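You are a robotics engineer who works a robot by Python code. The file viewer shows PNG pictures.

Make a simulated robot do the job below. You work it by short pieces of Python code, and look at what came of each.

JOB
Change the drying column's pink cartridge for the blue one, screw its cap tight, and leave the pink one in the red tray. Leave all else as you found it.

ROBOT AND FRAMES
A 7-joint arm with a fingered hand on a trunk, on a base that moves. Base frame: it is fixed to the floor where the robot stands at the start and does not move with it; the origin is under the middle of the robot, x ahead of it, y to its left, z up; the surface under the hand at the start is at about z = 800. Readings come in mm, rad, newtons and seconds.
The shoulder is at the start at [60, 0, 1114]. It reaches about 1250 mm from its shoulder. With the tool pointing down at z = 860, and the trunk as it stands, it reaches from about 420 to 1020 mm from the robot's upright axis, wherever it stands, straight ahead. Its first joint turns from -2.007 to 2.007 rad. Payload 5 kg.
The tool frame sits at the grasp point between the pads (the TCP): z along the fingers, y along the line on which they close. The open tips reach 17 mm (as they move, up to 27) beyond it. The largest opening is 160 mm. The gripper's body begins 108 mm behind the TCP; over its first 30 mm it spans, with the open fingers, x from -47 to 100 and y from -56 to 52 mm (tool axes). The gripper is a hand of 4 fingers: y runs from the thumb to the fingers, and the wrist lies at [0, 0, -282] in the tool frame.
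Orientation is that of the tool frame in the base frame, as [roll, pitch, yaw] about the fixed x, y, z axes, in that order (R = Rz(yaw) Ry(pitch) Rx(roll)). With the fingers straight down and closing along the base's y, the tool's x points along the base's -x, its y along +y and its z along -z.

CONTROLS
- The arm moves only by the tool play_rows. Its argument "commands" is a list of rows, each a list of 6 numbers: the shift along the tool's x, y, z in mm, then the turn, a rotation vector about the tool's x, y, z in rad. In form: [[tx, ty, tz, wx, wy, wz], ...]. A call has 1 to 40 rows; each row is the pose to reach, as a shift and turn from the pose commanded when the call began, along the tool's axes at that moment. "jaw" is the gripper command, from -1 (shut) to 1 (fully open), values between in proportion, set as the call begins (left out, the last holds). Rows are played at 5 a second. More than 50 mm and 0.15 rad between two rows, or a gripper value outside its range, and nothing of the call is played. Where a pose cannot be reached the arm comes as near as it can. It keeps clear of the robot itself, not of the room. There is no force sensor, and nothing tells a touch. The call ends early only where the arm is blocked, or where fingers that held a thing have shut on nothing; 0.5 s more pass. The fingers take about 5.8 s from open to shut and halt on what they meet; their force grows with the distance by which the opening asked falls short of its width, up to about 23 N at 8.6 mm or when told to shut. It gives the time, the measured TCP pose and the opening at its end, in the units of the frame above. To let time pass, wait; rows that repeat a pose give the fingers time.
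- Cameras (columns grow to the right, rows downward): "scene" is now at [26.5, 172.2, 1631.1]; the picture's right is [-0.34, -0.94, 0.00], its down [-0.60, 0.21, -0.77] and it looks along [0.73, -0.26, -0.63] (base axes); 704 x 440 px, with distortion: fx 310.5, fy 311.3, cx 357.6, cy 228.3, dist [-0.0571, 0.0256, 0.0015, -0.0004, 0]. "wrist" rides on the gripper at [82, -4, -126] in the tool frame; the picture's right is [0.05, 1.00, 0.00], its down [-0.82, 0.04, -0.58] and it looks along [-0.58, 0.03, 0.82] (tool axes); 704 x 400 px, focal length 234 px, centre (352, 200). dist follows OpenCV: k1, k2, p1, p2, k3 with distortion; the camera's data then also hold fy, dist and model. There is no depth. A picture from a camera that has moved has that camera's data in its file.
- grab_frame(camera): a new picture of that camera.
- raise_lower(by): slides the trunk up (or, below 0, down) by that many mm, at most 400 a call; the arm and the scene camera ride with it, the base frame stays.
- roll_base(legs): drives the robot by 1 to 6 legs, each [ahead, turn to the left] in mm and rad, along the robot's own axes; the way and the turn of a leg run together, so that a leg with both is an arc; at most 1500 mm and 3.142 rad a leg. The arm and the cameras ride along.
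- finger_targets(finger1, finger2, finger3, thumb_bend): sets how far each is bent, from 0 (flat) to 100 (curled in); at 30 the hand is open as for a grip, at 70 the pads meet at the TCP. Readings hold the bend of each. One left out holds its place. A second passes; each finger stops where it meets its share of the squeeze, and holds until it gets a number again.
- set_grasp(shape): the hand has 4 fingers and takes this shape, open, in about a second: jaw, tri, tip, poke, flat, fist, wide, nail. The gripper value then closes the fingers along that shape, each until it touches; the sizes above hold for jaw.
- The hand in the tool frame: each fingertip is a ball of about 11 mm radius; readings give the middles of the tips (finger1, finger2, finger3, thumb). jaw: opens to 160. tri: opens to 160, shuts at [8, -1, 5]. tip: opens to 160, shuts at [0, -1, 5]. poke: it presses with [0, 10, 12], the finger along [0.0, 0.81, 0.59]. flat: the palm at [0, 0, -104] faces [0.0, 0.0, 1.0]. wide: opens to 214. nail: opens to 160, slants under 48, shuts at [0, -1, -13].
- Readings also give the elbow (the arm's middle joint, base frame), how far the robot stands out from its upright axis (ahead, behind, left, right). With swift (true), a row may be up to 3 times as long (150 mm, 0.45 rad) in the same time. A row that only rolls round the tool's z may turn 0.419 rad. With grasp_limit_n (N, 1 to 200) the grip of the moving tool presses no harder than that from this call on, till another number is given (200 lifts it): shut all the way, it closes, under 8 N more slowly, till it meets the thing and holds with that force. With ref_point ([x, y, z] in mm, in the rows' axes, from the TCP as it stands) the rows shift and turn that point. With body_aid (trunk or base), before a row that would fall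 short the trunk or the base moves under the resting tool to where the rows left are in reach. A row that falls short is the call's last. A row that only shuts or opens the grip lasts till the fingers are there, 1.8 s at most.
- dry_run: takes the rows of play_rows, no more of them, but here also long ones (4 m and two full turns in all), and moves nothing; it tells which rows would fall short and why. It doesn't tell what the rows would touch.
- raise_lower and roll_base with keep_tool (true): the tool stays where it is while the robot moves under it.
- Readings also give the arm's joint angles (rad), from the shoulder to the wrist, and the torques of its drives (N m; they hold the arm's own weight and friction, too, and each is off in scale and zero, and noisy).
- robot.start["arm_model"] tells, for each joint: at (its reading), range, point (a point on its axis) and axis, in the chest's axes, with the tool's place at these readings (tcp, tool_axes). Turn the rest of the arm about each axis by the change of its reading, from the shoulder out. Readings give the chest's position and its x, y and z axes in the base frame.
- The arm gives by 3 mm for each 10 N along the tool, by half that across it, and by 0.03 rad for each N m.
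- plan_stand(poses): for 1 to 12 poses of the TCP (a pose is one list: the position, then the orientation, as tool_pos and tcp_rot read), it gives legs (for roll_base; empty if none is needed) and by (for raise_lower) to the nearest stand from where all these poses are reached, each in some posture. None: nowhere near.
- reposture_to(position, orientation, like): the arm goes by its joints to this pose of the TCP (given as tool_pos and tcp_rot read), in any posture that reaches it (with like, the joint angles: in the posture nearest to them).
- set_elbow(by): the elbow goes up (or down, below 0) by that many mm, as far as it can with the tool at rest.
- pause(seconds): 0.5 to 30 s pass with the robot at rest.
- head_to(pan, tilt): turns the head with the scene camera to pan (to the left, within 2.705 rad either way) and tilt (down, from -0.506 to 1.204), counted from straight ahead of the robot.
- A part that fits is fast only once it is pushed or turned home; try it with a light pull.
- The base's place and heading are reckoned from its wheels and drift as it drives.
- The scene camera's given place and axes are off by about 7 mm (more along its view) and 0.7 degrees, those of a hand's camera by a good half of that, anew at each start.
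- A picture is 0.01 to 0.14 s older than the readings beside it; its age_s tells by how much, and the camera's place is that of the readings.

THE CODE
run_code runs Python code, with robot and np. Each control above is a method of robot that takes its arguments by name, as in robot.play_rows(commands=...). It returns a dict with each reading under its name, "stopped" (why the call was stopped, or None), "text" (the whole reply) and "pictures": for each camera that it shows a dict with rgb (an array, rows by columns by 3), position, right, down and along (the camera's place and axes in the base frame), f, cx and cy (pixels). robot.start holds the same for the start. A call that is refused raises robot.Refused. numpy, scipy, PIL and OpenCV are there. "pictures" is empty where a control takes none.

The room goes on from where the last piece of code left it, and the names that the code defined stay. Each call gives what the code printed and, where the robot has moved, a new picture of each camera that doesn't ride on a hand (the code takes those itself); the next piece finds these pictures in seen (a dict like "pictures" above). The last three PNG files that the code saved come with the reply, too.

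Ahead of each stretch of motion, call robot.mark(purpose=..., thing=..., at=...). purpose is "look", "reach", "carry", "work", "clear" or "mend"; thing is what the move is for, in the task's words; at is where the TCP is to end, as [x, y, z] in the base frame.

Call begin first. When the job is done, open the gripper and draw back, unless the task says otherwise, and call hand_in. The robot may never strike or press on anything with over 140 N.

Request:
begin()

```text
The code runs in /workdir/runs/start0.
time: 0.0
tool_pos: [638.1, 31.0, 1040.3]
tcp_rot: [-3.14, 0.001, 3.14]
grip_width: 160.0
shape: jaw
bend: [30.0, 30.0, 30.0, 30.0]
fingertips: [[29.9, 90.3, 6.8], [0.3, 90.2, 6.9], [-30.8, 89.8, 6.7], [-0.7, -91.8, 4.3]]
joint angles: [0.321, 0.335, 0.447, 1.941, -0.18, 0.904, -1.354]
joint torques: [-0.52, -30.06, 3.65, -16.83, 0.23, -0.21, 0.32]
elbow: [256.2, -47.0, 1573.0]
trunk travel left (down, up): [-469.0, 521.0]
robot x, y, heading: [-3.5, -1.0, -0.003]
stands out: [698.0, 310.0, 350.0, 350.0]
chest position: [-1.4, 0.9, 1113.6]
chest axes: [[1.0, 0.0, -0.0001], [0.0, 1.0, -0.0001], [0.0001, 0.0001, 1.0]]
head pan, tilt: [-0.346, 0.686]
at 0 s; pictures: scene
```

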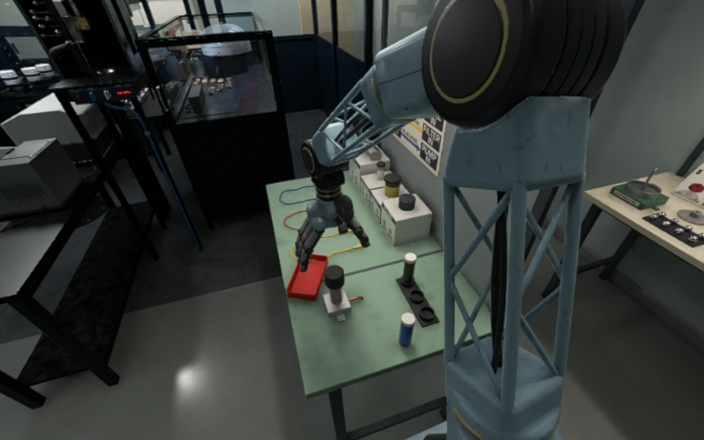

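```python
from PIL import Image
import cv2, json
print(robot.start.keys())
print(robot.start['arm_model'])
s=robot.grab_frame(camera='scene'); w=robot.grab_frame(camera='wrist')
print(s['text'])
S0=s['pictures']['scene']; W0=w['pictures']['wrist']
for p in (S0,W0): print({k:v for k,v in p.items() if k!='rgb'})
def crop(p,box,sc,name):
    im=Image.fromarray(np.asarray(p['rgb']).astype(np.uint8)).crop(box)
    im=im.resize((int(im.width*sc),int(im.height*sc)),Image.BICUBIC); im.save(name)
crop(S0,(260,220,480,400),6,'a.png')
crop(W0,(0,0,704,400),2,'b.png')
crop(S0,(260,100,480,280),6,'c.png')
```

```text
dict_keys(['stopped', 'text', 'time', 'tool_pos', 'tcp_rot', 'grip_width', 'shape', 'bend', 'fingertips', 'joint angles', 'joint torques', 'elbow', 'trunk travel left (down, up)', 'robot x, y, heading', 'stands out', 'chest position', 'chest axes', 'head pan, tilt', 'pictures', 'arm_model'])
{'at': [0.32062, 0.33458, 0.44646, 1.94098, -0.18029, 0.90478, -1.35472], 'range': [[-1.95477, 1.95477], [-0.31416, 2.70526], [-2.56563, 2.56563], [0.03491, 2.56563], [-2.86234, 2.86234], [-2.00713, 2.00713], [-3.00197, 3.00197]], 'point': [[59.9, -0.1, -99.9], [59.9, -0.1, 0.1], [106.6, -15.6, 141.5], [256.2, -45.6, 458.8], [396.8, -22.7, 401.2], [637.4, 30.3, 207.6], [637.4, 30.4, 137.6]], 'axis': [[0.0001, 0.0001, -1.0], [0.3152, 0.949, 0.0001], [0.3115, -0.1035, 0.9446], [-0.1027, 0.9845, 0.1418], [0.768, 0.1691, -0.6177], [-0.2145, 0.9767, 0.0007], [0.0, 0.0008, -1.0]], 'slides': [False, False, False, False, False, False, False], 'tcp': [637.4, 30.5, -74.1], 'tool_axes': [[-1.0, 0.0, 0.0], [0.0, 1.0, 0.0008], [0.0, 0.0008, -1.0]]}
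taken
{'position': array([  26.5,  172.2, 1631.1]), 'right': array([-3.394e-01, -9.406e-01,  1.000e-04]), 'down': array([-0.5957,  0.2149, -0.7739]), 'along': array([ 0.728 , -0.2627, -0.6333]), 'f': 310.5, 'cx': 357.6, 'cy': 228.3, 'fy': 311.3, 'dist': array([-0.0571,  0.0256,  0.0015, -0.0004,  0.    ]), 'model': 'radial', 'age_s': 0.028}
{'position': array([ 556.5,   25.6, 1166.2]), 'right': array([-0.0527,  0.9986,  0.0011]), 'down': array([0.8157, 0.0424, 0.5768]), 'along': array([ 0.5759,  0.0313, -0.8169]), 'f': 234.2, 'cx': 352.0, 'cy': 200.0, 'age_s': 0.044}
at 0 s; pictures: a.png, b.png, c.png
```

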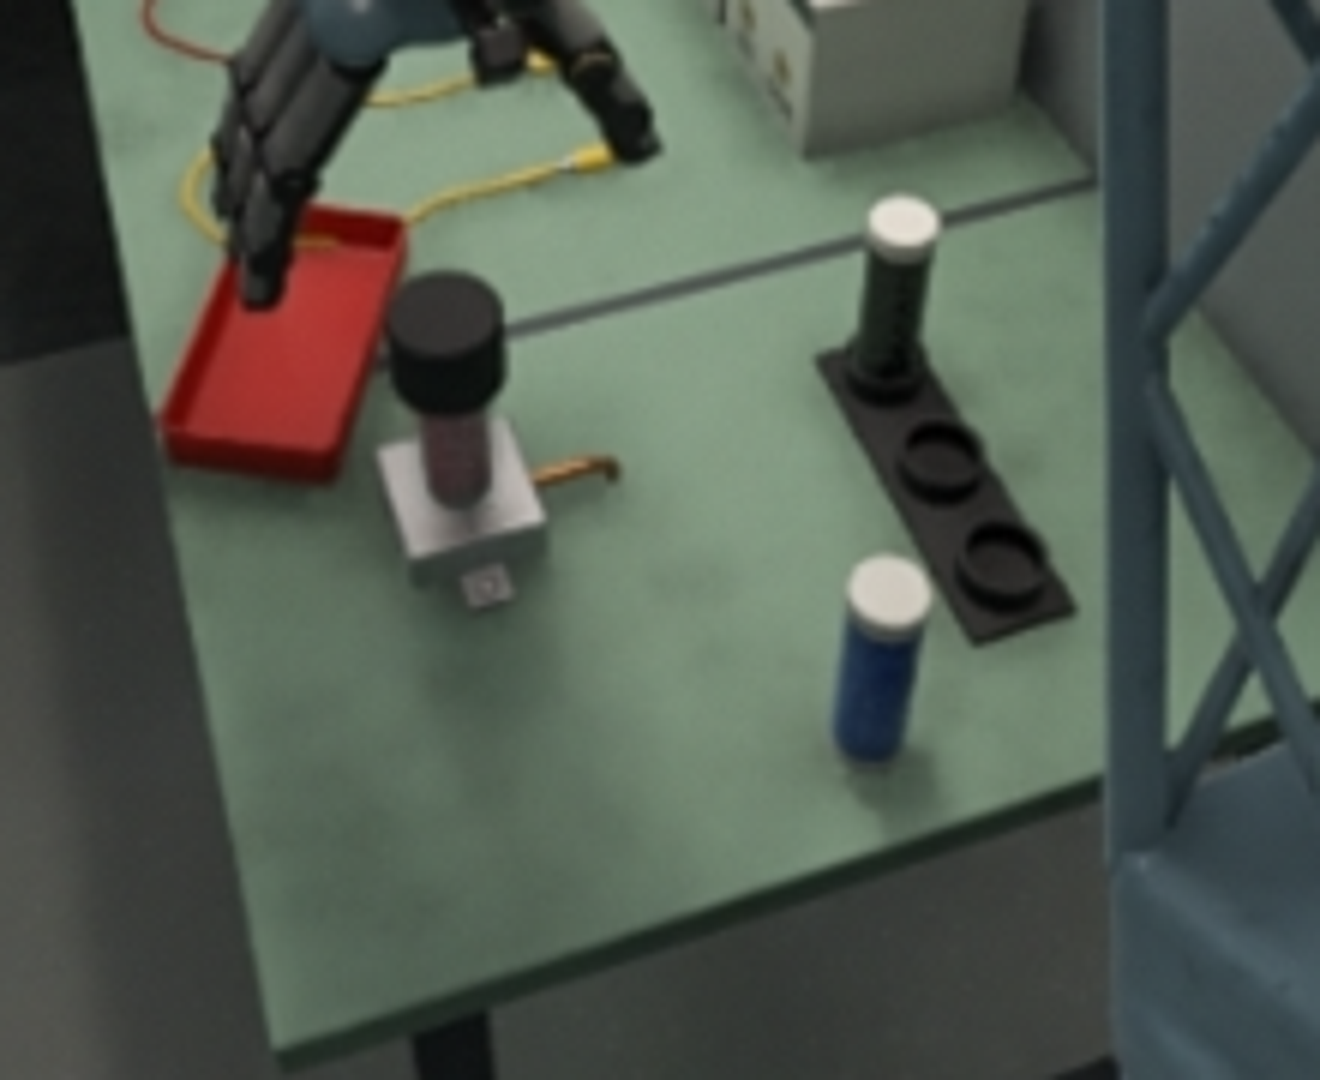

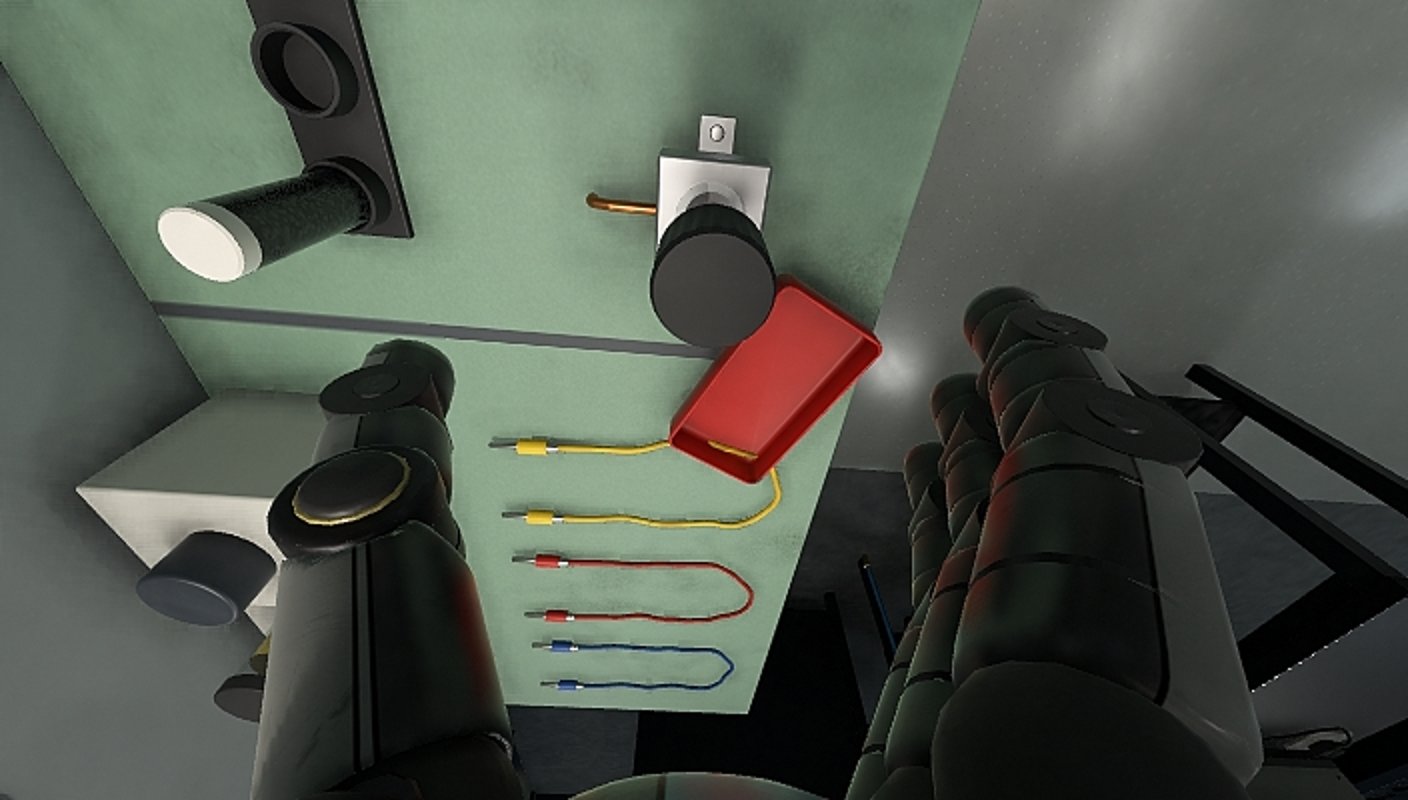

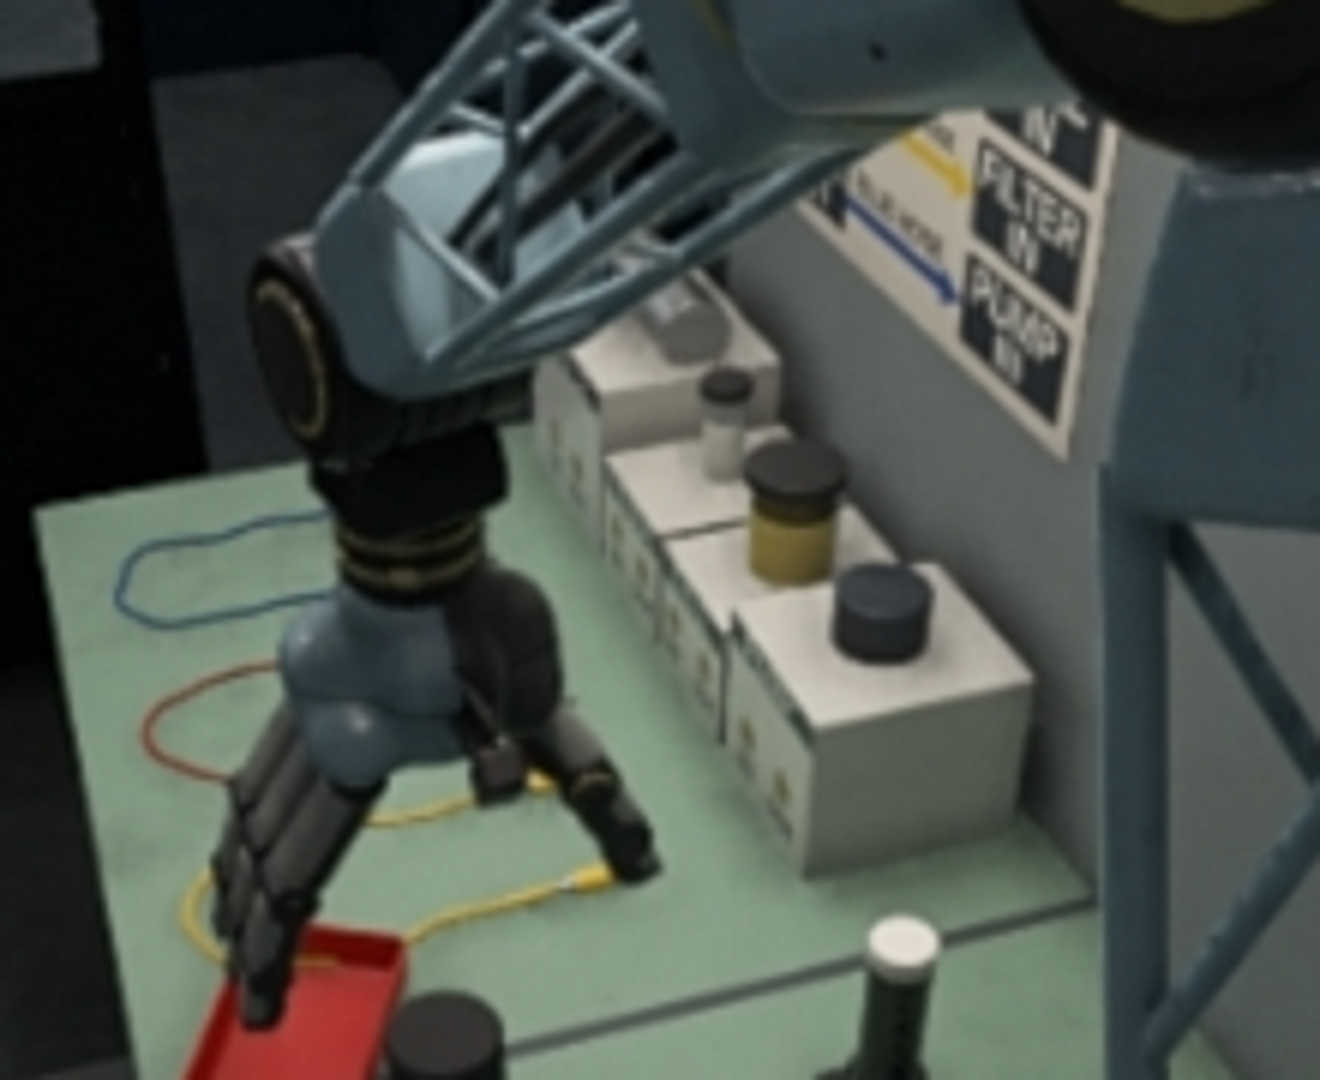

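```python
from scipy.spatial.transform import Rotation as Rot
def ray(p,u,v):
    if 'dist' in p:
        K=np.array([[p['f'],0,p['cx']],[0,p.get('fy',p['f']),p['cy']],[0,0,1.]])
        x,y=cv2.undistortPoints(np.array([[[u,v]]],float),K,np.array(p['dist'],float))[0,0]
    else:
        x=(u-p['cx'])/p['f']; y=(v-p['cy'])/p['f']
    d=x*p['right']+y*p['down']+p['along']
    return np.array(p['position'],float), d/np.linalg.norm(d)
def onz(p,u,v,z):
    o,d=ray(p,u,v); return o+d*(z-o[2])/d[2]
def proj(p,X):
    X=np.atleast_2d(X).astype(float)-p['position']
    c=np.stack([X@p['right'],X@p['down'],X@p['along']],1)
    K=np.array([[p['f'],0,p['cx']],[0,p.get('fy',p['f']),p['cy']],[0,0,1.]])
    return cv2.projectPoints(c,np.zeros(3),np.zeros(3),K,np.array(p.get('dist',np.zeros(5)),float))[0][:,0]
def tri(*rs):
    A=np.zeros((3,3));b=np.zeros(3)
    for o,d in rs:
        M=np.eye(3)-np.outer(d,d);A+=M;b+=M@o
    X=np.linalg.solve(A,b)
    return X.round(1),[round(float(np.linalg.norm(np.cross(X-o,d))),1) for o,d in rs]
def sa(x,y): return (260+x/6-.5,220+y/6-.5)
def wb(x,y): return (x/2-.5,y/2-.5)
for n,a,b in [('cap top',(446,311),(713,290)),('green top',(903,221),(201,243)),('bolt',(487,583),(717,132)),('block c1',(411,557),(771,167)),('block c2',(545,519),(660,156)),('pipe',(612,465),(592,199)),('rack corner',(817,358),(413,237)),('tray c',(163,425),(882,346)),('tray c2',(408,218),(670,437)),('box corner',(1018,90),(209,398)),('tape end',(1093,181),(155,308))]:
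    print(n,tri(ray(S0,*sa(*a)),ray(W0,*wb(*b))))
print('blue base front',onz(S0,*sa(871,765),800))
crop(S0,(310,255,380,330),14,'a.png')
crop(W0,(300,45,420,185),8,'b.png')
crop(S0,(385,245,455,355),10,'c.png')
```

```text
cap top (array([636.1,  30.2, 962. ]), [4.1, 4.1])
green top (array([ 643.5, -229.7,  924.7]), [2.5, 2.5])
bolt (array([588.5,  31.2, 802.2]), [5.0, 5.0])
block c1 (array([603.9,  67.3, 823.2]), [5.6, 5.6])
block c2 (array([603. ,  -6.1, 820.5]), [5.0, 5.0])
pipe (array([637.1, -57.2, 801.4]), [4.7, 4.7])
rack corner (array([ 678.9, -205.3,  785.6]), [4.1, 4.1])
tray c (array([721.5, 170.7, 840.1]), [5.0, 5.0])
tray c2 (array([803.3,   7.8, 865.2]), [3.6, 3.6])
box corner (array([ 838.7, -434.5,  800.8]), [3.0, 3.0])
tape end (array([ 751.1, -441.8,  790.3]), [3.1, 3.1])
blue base front [ 425.99488676 -117.1245111   800.        ]
at 0 s; pictures: a.png, b.png, c.png
```

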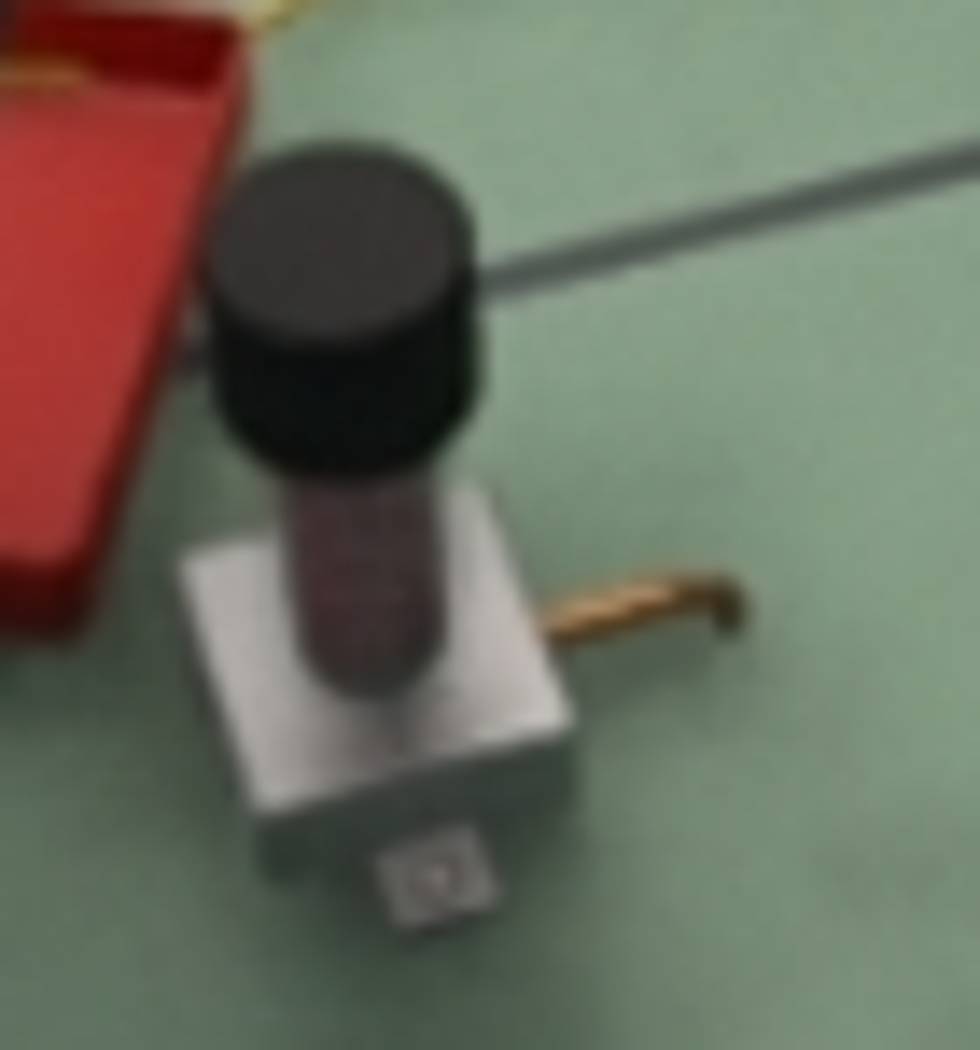

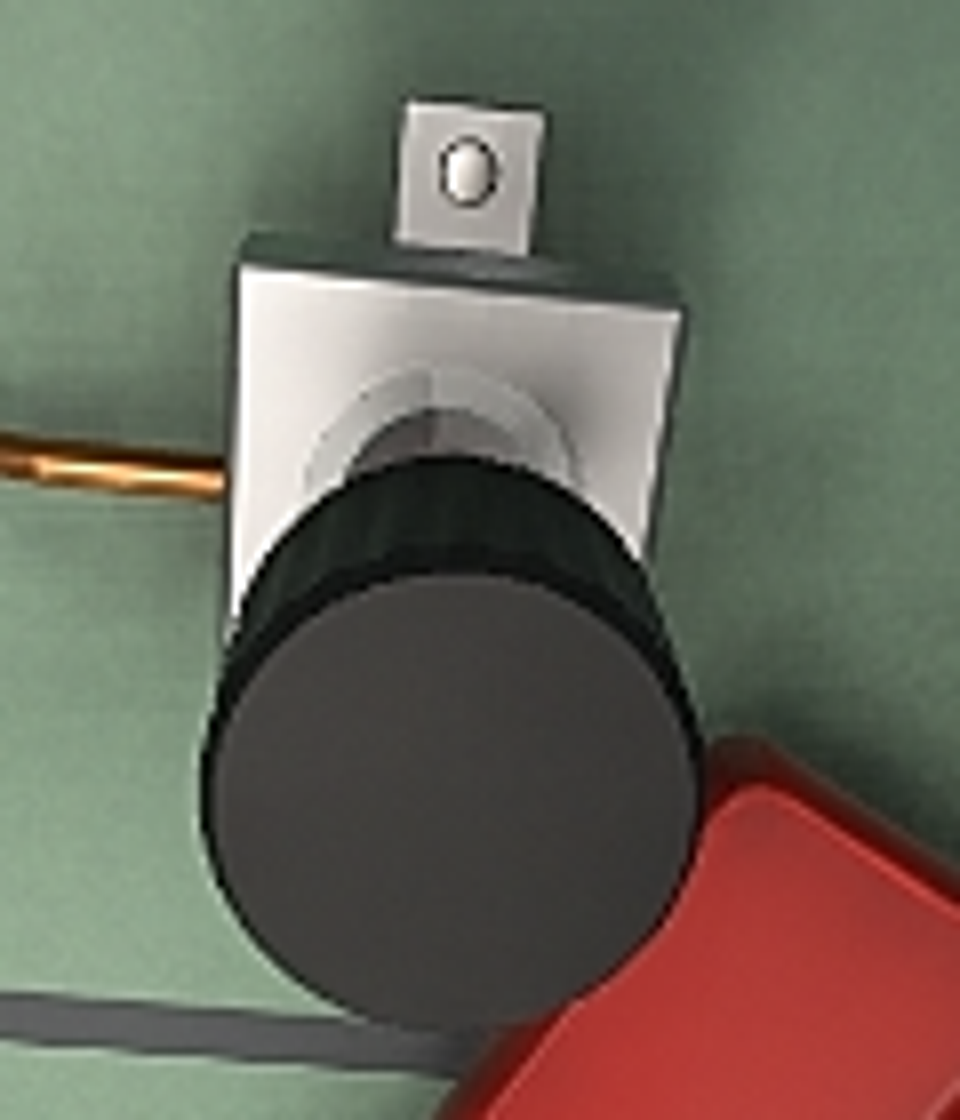

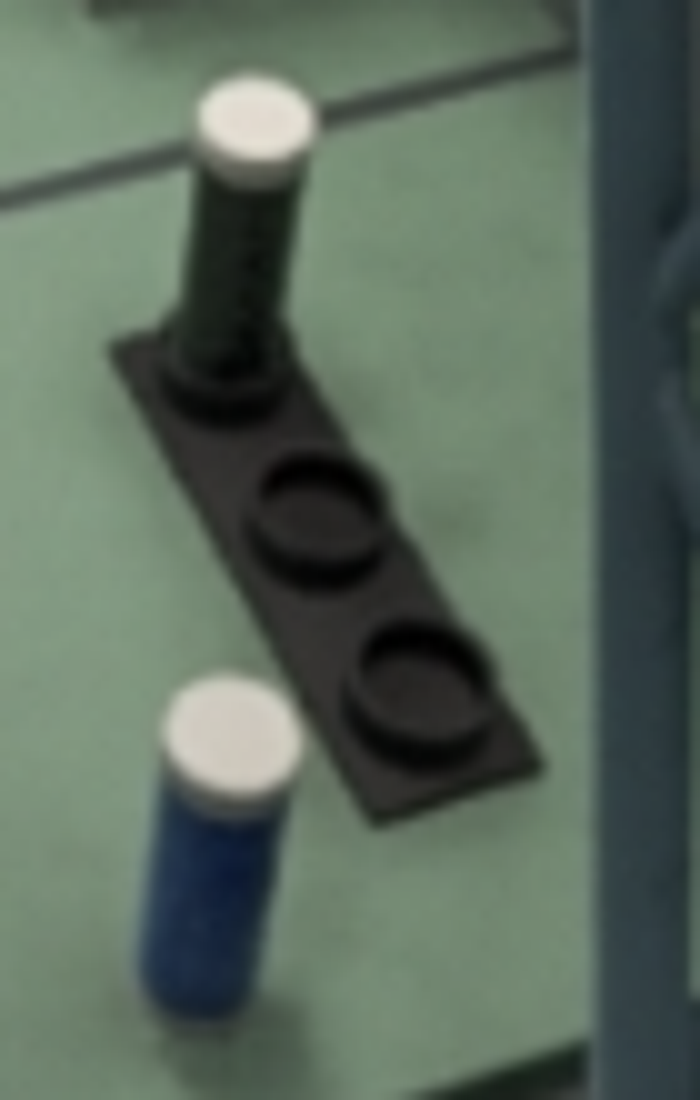

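```python
from PIL import ImageDraw
R0=np.diag([-1.,1,-1])
def Rpsi(psi): return Rot.from_euler('z',psi).as_matrix()@R0
def pose(r): return np.array(r['tool_pos'],float), Rot.from_euler('xyz',r['tcp_rot']).as_matrix()
def overlay(p,box,sc,name,curves=(),pts=(),gamma=1.0):
    a=np.asarray(p['rgb']).astype(float)/255
    im=Image.fromarray((a**gamma*255).astype(np.uint8)).crop(box)
    im=im.resize((int(im.width*sc),int(im.height*sc)),Image.BICUBIC); d=ImageDraw.Draw(im)
    T=lambda uv:[((u+.5-box[0])*sc,(v+.5-box[1])*sc) for u,v in uv]
    for c in curves: d.line(T(proj(p,c)),fill=(255,255,0),width=1)
    for X in pts:
        (x,y),=T(proj(p,X)); d.ellipse((x-3,y-3,x+3,y+3),outline=(0,255,255))
    im.save(name)
def circ(c,r,n=60):
    t=np.linspace(0,2*np.pi,n+1); return np.array(c)+r*np.stack([np.cos(t),np.sin(t),0*t],1)
def ball(p,c,r):
    d=c-p['position']; d/=np.linalg.norm(d); a=np.cross(d,[0.1,0.2,1]);a/=np.linalg.norm(a);b=np.cross(d,a)
    t=np.linspace(0,2*np.pi,41); return c+r*(np.outer(np.cos(t),a)+np.outer(np.sin(t),b))
P,R=pose(robot.start)
tips=[P+R@np.array(t) for t in robot.start['fingertips']]
overlay(S0,(280,220,400,330),10,'a.png',[ball(S0,t,11) for t in tips]+[circ([636,30,962],28),circ([636,30,917],28)],gamma=.7)
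overlay(W0,(150,40,560,260),3.5,'b.png',[ball(W0,t,11) for t in tips]+[circ([636,30,962],28),circ([636,30,917],28)],gamma=.7)
print('bench corner',onz(S0,*sa(276,1048),800),onz(S0,*sa(1100,775),800),onz(S0,*sa(70,0),800))
for n,a in [('tr',(163,425)),('tr',(335,455)),('tr',(408,218))]: print(n,onz(S0,*sa(*a),825))
for b in [(882,346),(752,485),(670,437),(788,280)]: print('trw',onz(W0,*wb(*b),825))
print(robot.dry_run(commands=[[0,0,10,1.4],[0,0,20,2.8],[0,0,30,4.2]])['text'])
```

```text
bench corner [393.47675093 182.67203198 800.        ] [ 382.87232547 -218.58783018  800.        ] [1168.38843353  164.15655709  800.        ]
tr [728.91139917 168.15621816 825.        ]
tr [676.87017541  83.63752494 825.        ]
tr [839.98922848  -2.91472594 825.        ]
trw [734.08400739 181.36989278 825.        ]
trw [899.39551759  92.13478966 825.        ]
trw [840.23926773   7.91003943 825.        ]
trw [682.2257175   95.30850034 825.        ]
Traceback (most recent call last):
  File "code3", line 27, in <module>
    print(robot.dry_run(commands=[[0,0,10,1.4],[0,0,20,2.8],[0,0,30,4.2]])['text'])
          ~~~~~~~~~~~~~^^^^^^^^^^^^^^^^^^^^^^^^^^^^^^^^^^^^^^^^^^^^^^^^^^^
Refused: a row must be a list of 6 entries
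at 0 s; pictures: a.png, b.png
```

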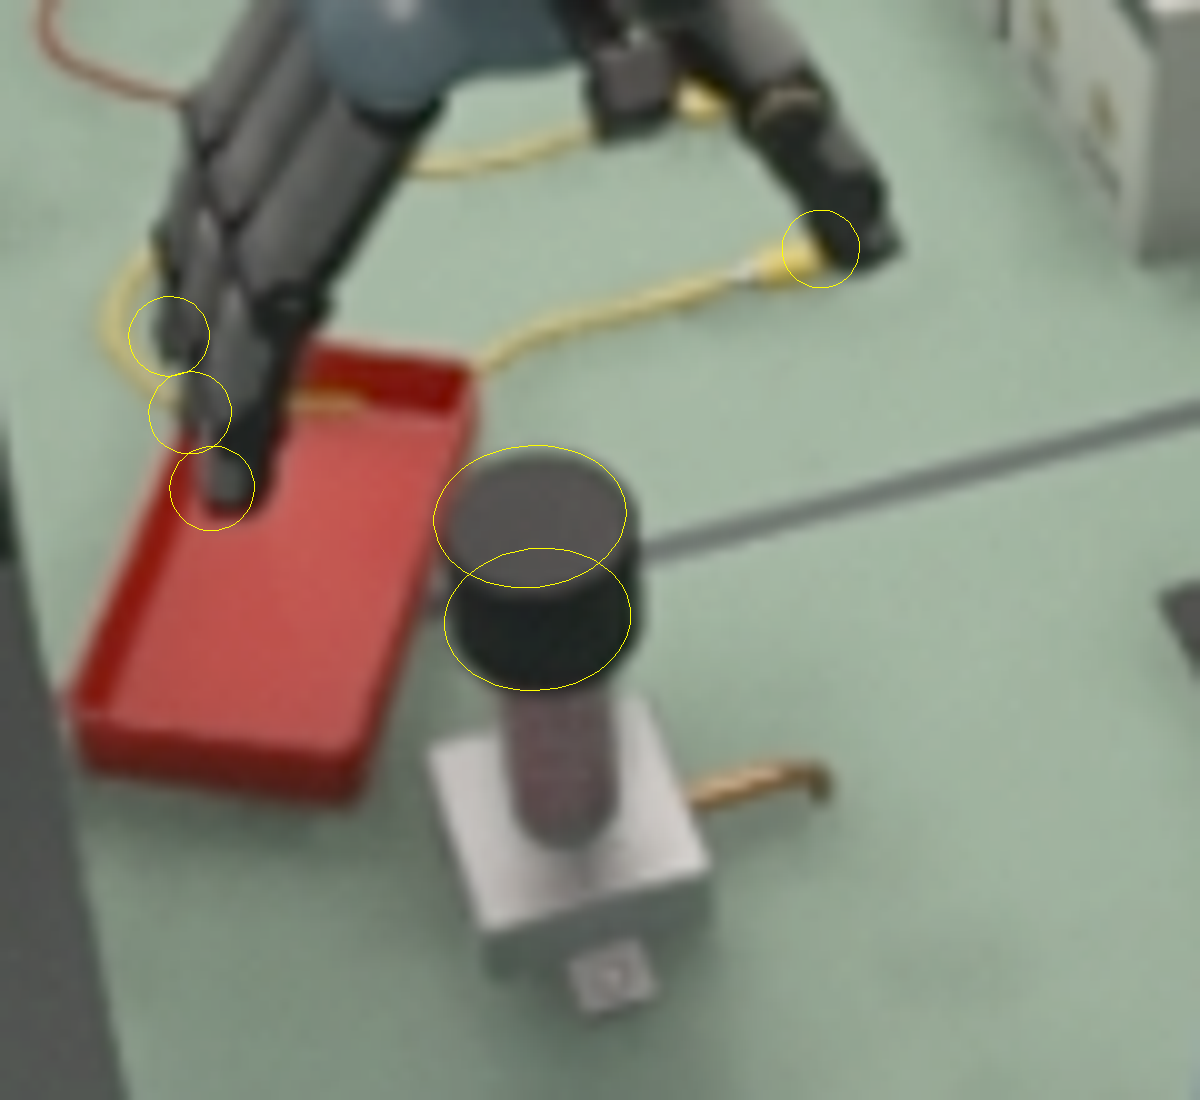

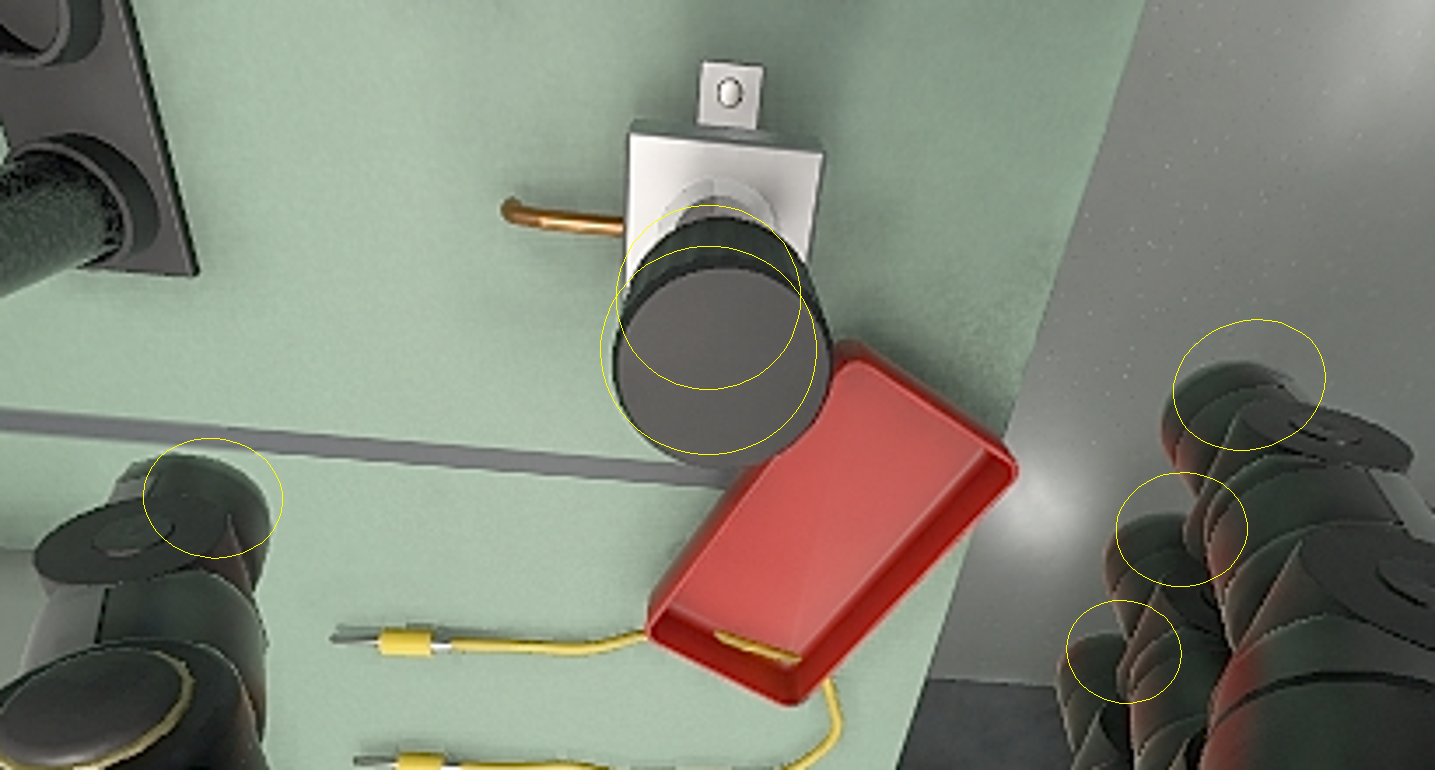

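```python
cmd={'p':np.array([638.,30.5,1040.]),'psi':0.0}
LOG=[]
def rows_for(wps,step=30.,astep=0.145,ease=True):
    """wps: list of (p,psi); polyline sampled at even pace"""
    pts=[np.r_[cmd['p'],cmd['psi']]]+[np.r_[np.array(p,float),s] for p,s in wps]
    out=[]
    for a,b in zip(pts[:-1],pts[1:]):
        n=max(1,int(np.ceil(max(np.linalg.norm(b[:3]-a[:3])/step,abs(b[3]-a[3])/astep)-1e-9)))
        out+=[a+(b-a)*k/n for k in range(1,n+1)]
    return out
def to_rows(seq):
    Rc=Rpsi(cmd['psi']); rows=[]
    for q in seq:
        t=Rc.T@(q[:3]-cmd['p']); rows.append([float(x) for x in (*t,0,0,-(q[3]-cmd['psi']))])
    return rows
def psi_of(r):
    R=pose(r)[1]; a=np.arctan2(-R[1,0],-R[0,0]); return a+2*np.pi*np.round((cmd['psi']-a)/(2*np.pi))
def rep(r):
    P,R=pose(r)
    print('t',r['time'],'stop',r['stopped'],'pos',P,'err',(P-cmd['p']).round(1),'psi %.3f/%.3f'%(psi_of(r),cmd['psi']),'zax',R[:,2].round(3),'w',r['grip_width'],'j7',r['joint angles'][6],'tq',r['joint torques'])
def play(seq,**kw):
    for i in range(0,len(seq),40):
        part=seq[i:i+40]
        r=robot.play_rows(commands=to_rows(part),**kw)
        cmd['p']=part[-1][:3].copy(); cmd['psi']=float(part[-1][3]); LOG.append(r); rep(r)
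        if r['stopped']: print(r['text']); break
    return r
def move(wps,step=30.,astep=0.145,**kw): return play(rows_for(wps,step,astep),**kw)
def jw(w): return w/80.-1
def wrist(): return robot.grab_frame(camera='wrist')['pictures']['wrist']
def scene(): return robot.grab_frame(camera='scene')['pictures']['scene']
d=robot.dry_run(commands=to_rows(rows_for([([638,30.5,1000],-4.15)])))
print(d['text'])
```

```text
every row is in reach
fingertips at the last pose, as now bent (base frame): [[577.0, -43.0, 993.0], [561.0, -17.0, 993.0], [545.0, 8.0, 993.0], [715.0, 80.0, 996.0]]
at 0 s; pictures: scene
```

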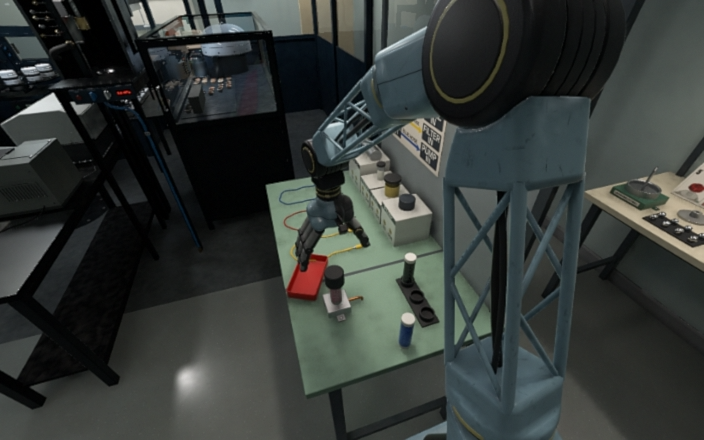

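```python
robot.mark(purpose='reach',thing="drying column's cap",at=[638,31,950])
r1=move([([638,30.5,1020],-2.1)],jaw=jw(95)); W1=wrist(); S1=scene()
r2=move([([638,30.5,995],-4.15)]); W2=wrist(); S2=scene()
print(r2['text'])
crop(W1,(0,0,704,400),2,'a.png');crop(W2,(0,0,704,400),2,'b.png')
```

```text
t 3.5 stop None pos [ 638.1   31.9 1018.5] err [ 0.1  1.4 -1.5] psi -2.102/-2.100 zax [-0.001  0.004 -1.   ] w 94.5 j7 0.593 tq [0.43, -32.26, 1.7, -15.63, 0.06, -0.28, 0.42]
t 6.9 stop None pos [637.6  29.7 994.9] err [-0.4 -0.8 -0.1] psi -4.148/-4.150 zax [ 0.004  0.002 -1.   ] w 94.5 j7 2.449 tq [1.61, -32.17, -1.29, -15.37, 0.22, -0.04, 0.41]
time: 6.9
tool_pos: [637.6, 29.7, 994.9]
tcp_rot: [-3.137, 0.0, -1.006]
grip_width: 94.5
shape: jaw
bend: [46.0, 46.0, 46.0, 46.0]
fingertips: [[30.6, 57.9, 5.8], [-0.2, 58.1, 6.8], [-29.8, 57.7, 6.0], [-0.5, -60.6, 4.5]]
joint angles: [-0.374, 0.384, -0.387, 1.979, 0.202, 0.812, 2.449]
joint torques: [1.61, -32.17, -1.29, -15.37, 0.22, -0.04, 0.41]
elbow: [274.1, 63.3, 1559.8]
joints allow a turn about the tool's z of: [1.396, -6.283]
trunk travel left (down, up): [-469.0, 521.0]
robot x, y, heading: [-3.5, -1.0, -0.003]
stands out: [727.0, 310.0, 350.0, 350.0]
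chest position: [-1.4, 0.8, 1113.6]
chest axes: [[1.0, 0.0, -0.0001], [0.0, 1.0, 0.0], [0.0001, 0.0, 1.0]]
head pan, tilt: [-0.346, 0.686]
at 7 s; pictures: scene, a.png, b.png
```

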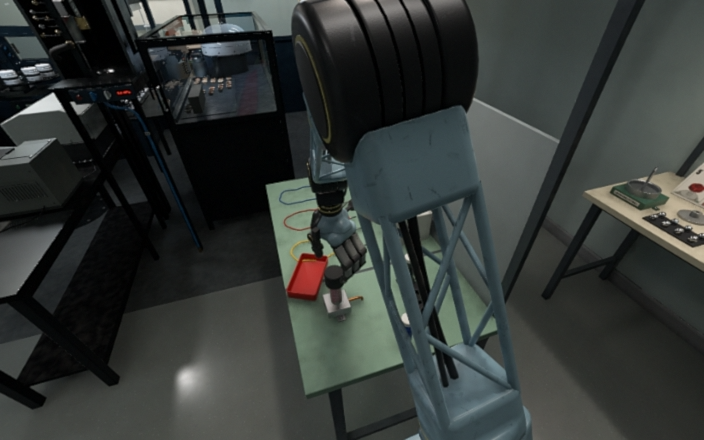

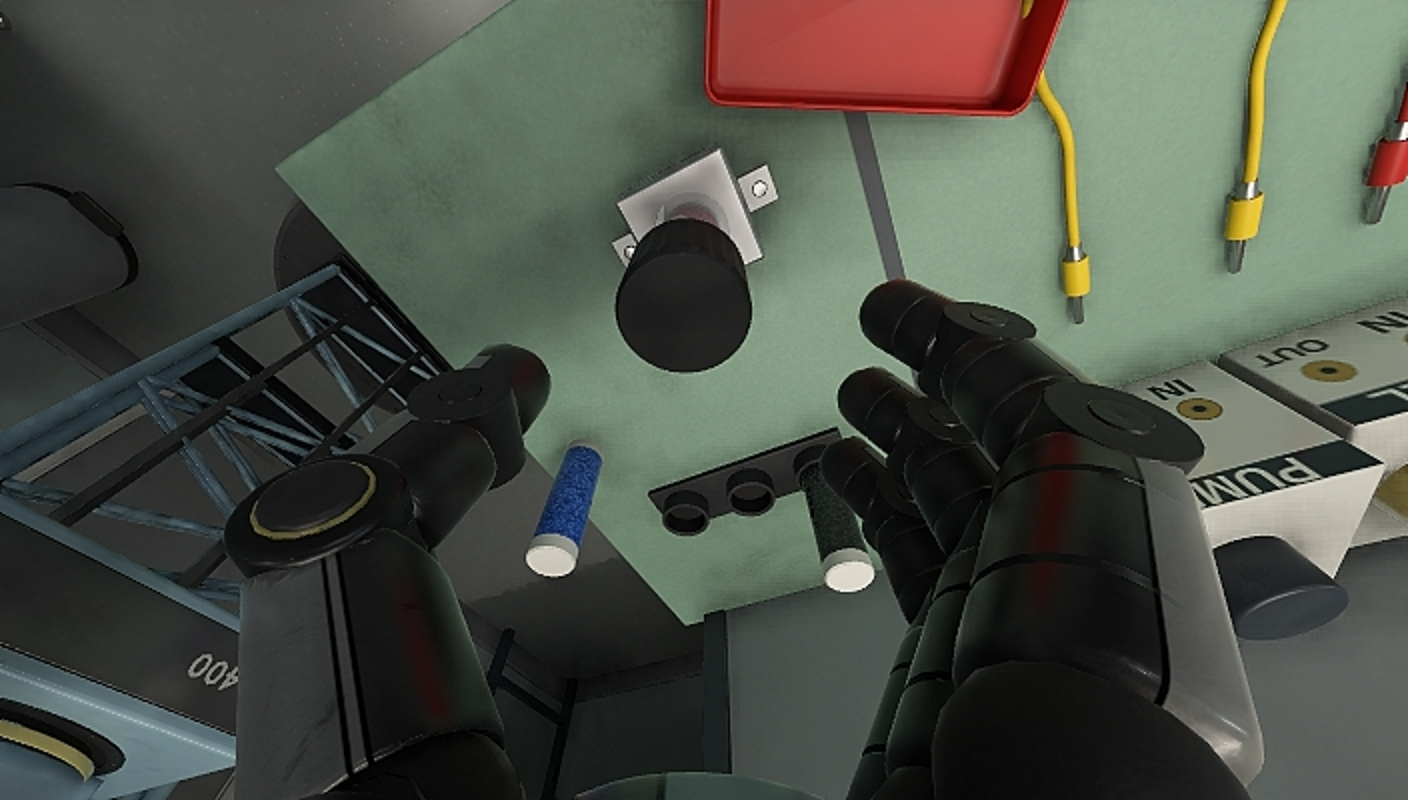

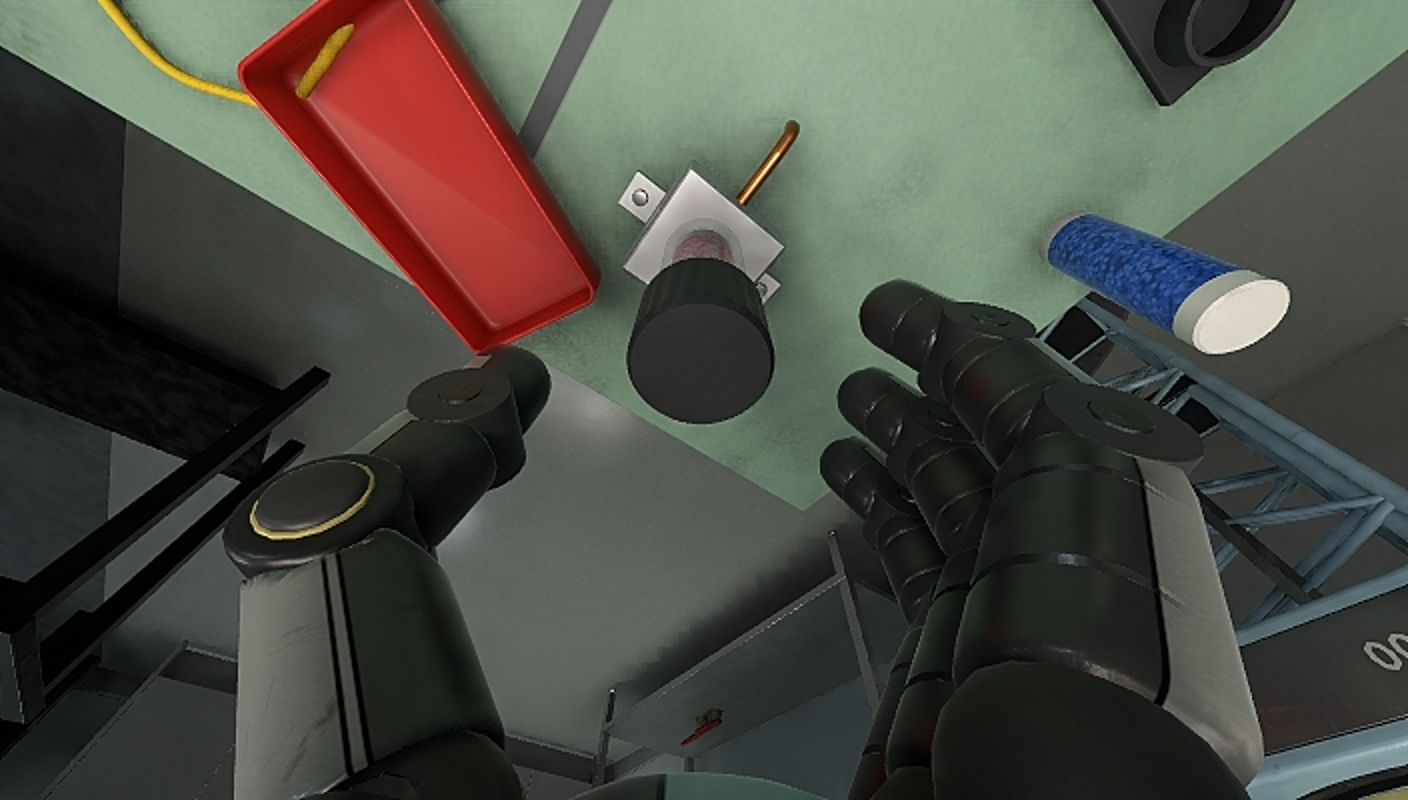

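```python
overlay(W1,(290,60,410,200),8,'a.png',gamma=.6)
overlay(W2,(295,55,415,220),8,'b.png',gamma=.6)
overlay(W0,(300,45,420,185),8,'c.png',gamma=.6)
for r,W in ((robot.start,W0),(r1,W1),(r2,W2)):
    P,R=pose(r); print((R.T@(W['position']-P)).round(1),(R.T@W['right']).round(4),(R.T@W['along']).round(4))
```

```text
[  81.5   -5.7 -126. ] [ 0.0543  0.9985 -0.0027] [-0.575   0.0335  0.8174]
[  80.8   -2.2 -124.7] [0.0523 0.9986 0.0017] [-0.5765  0.0289  0.8166]
[  81.9   -4.2 -124.3] [0.0505 0.9987 0.    ] [-0.5774  0.0292  0.816 ]
at 7 s; pictures: a.png, b.png, c.png
```

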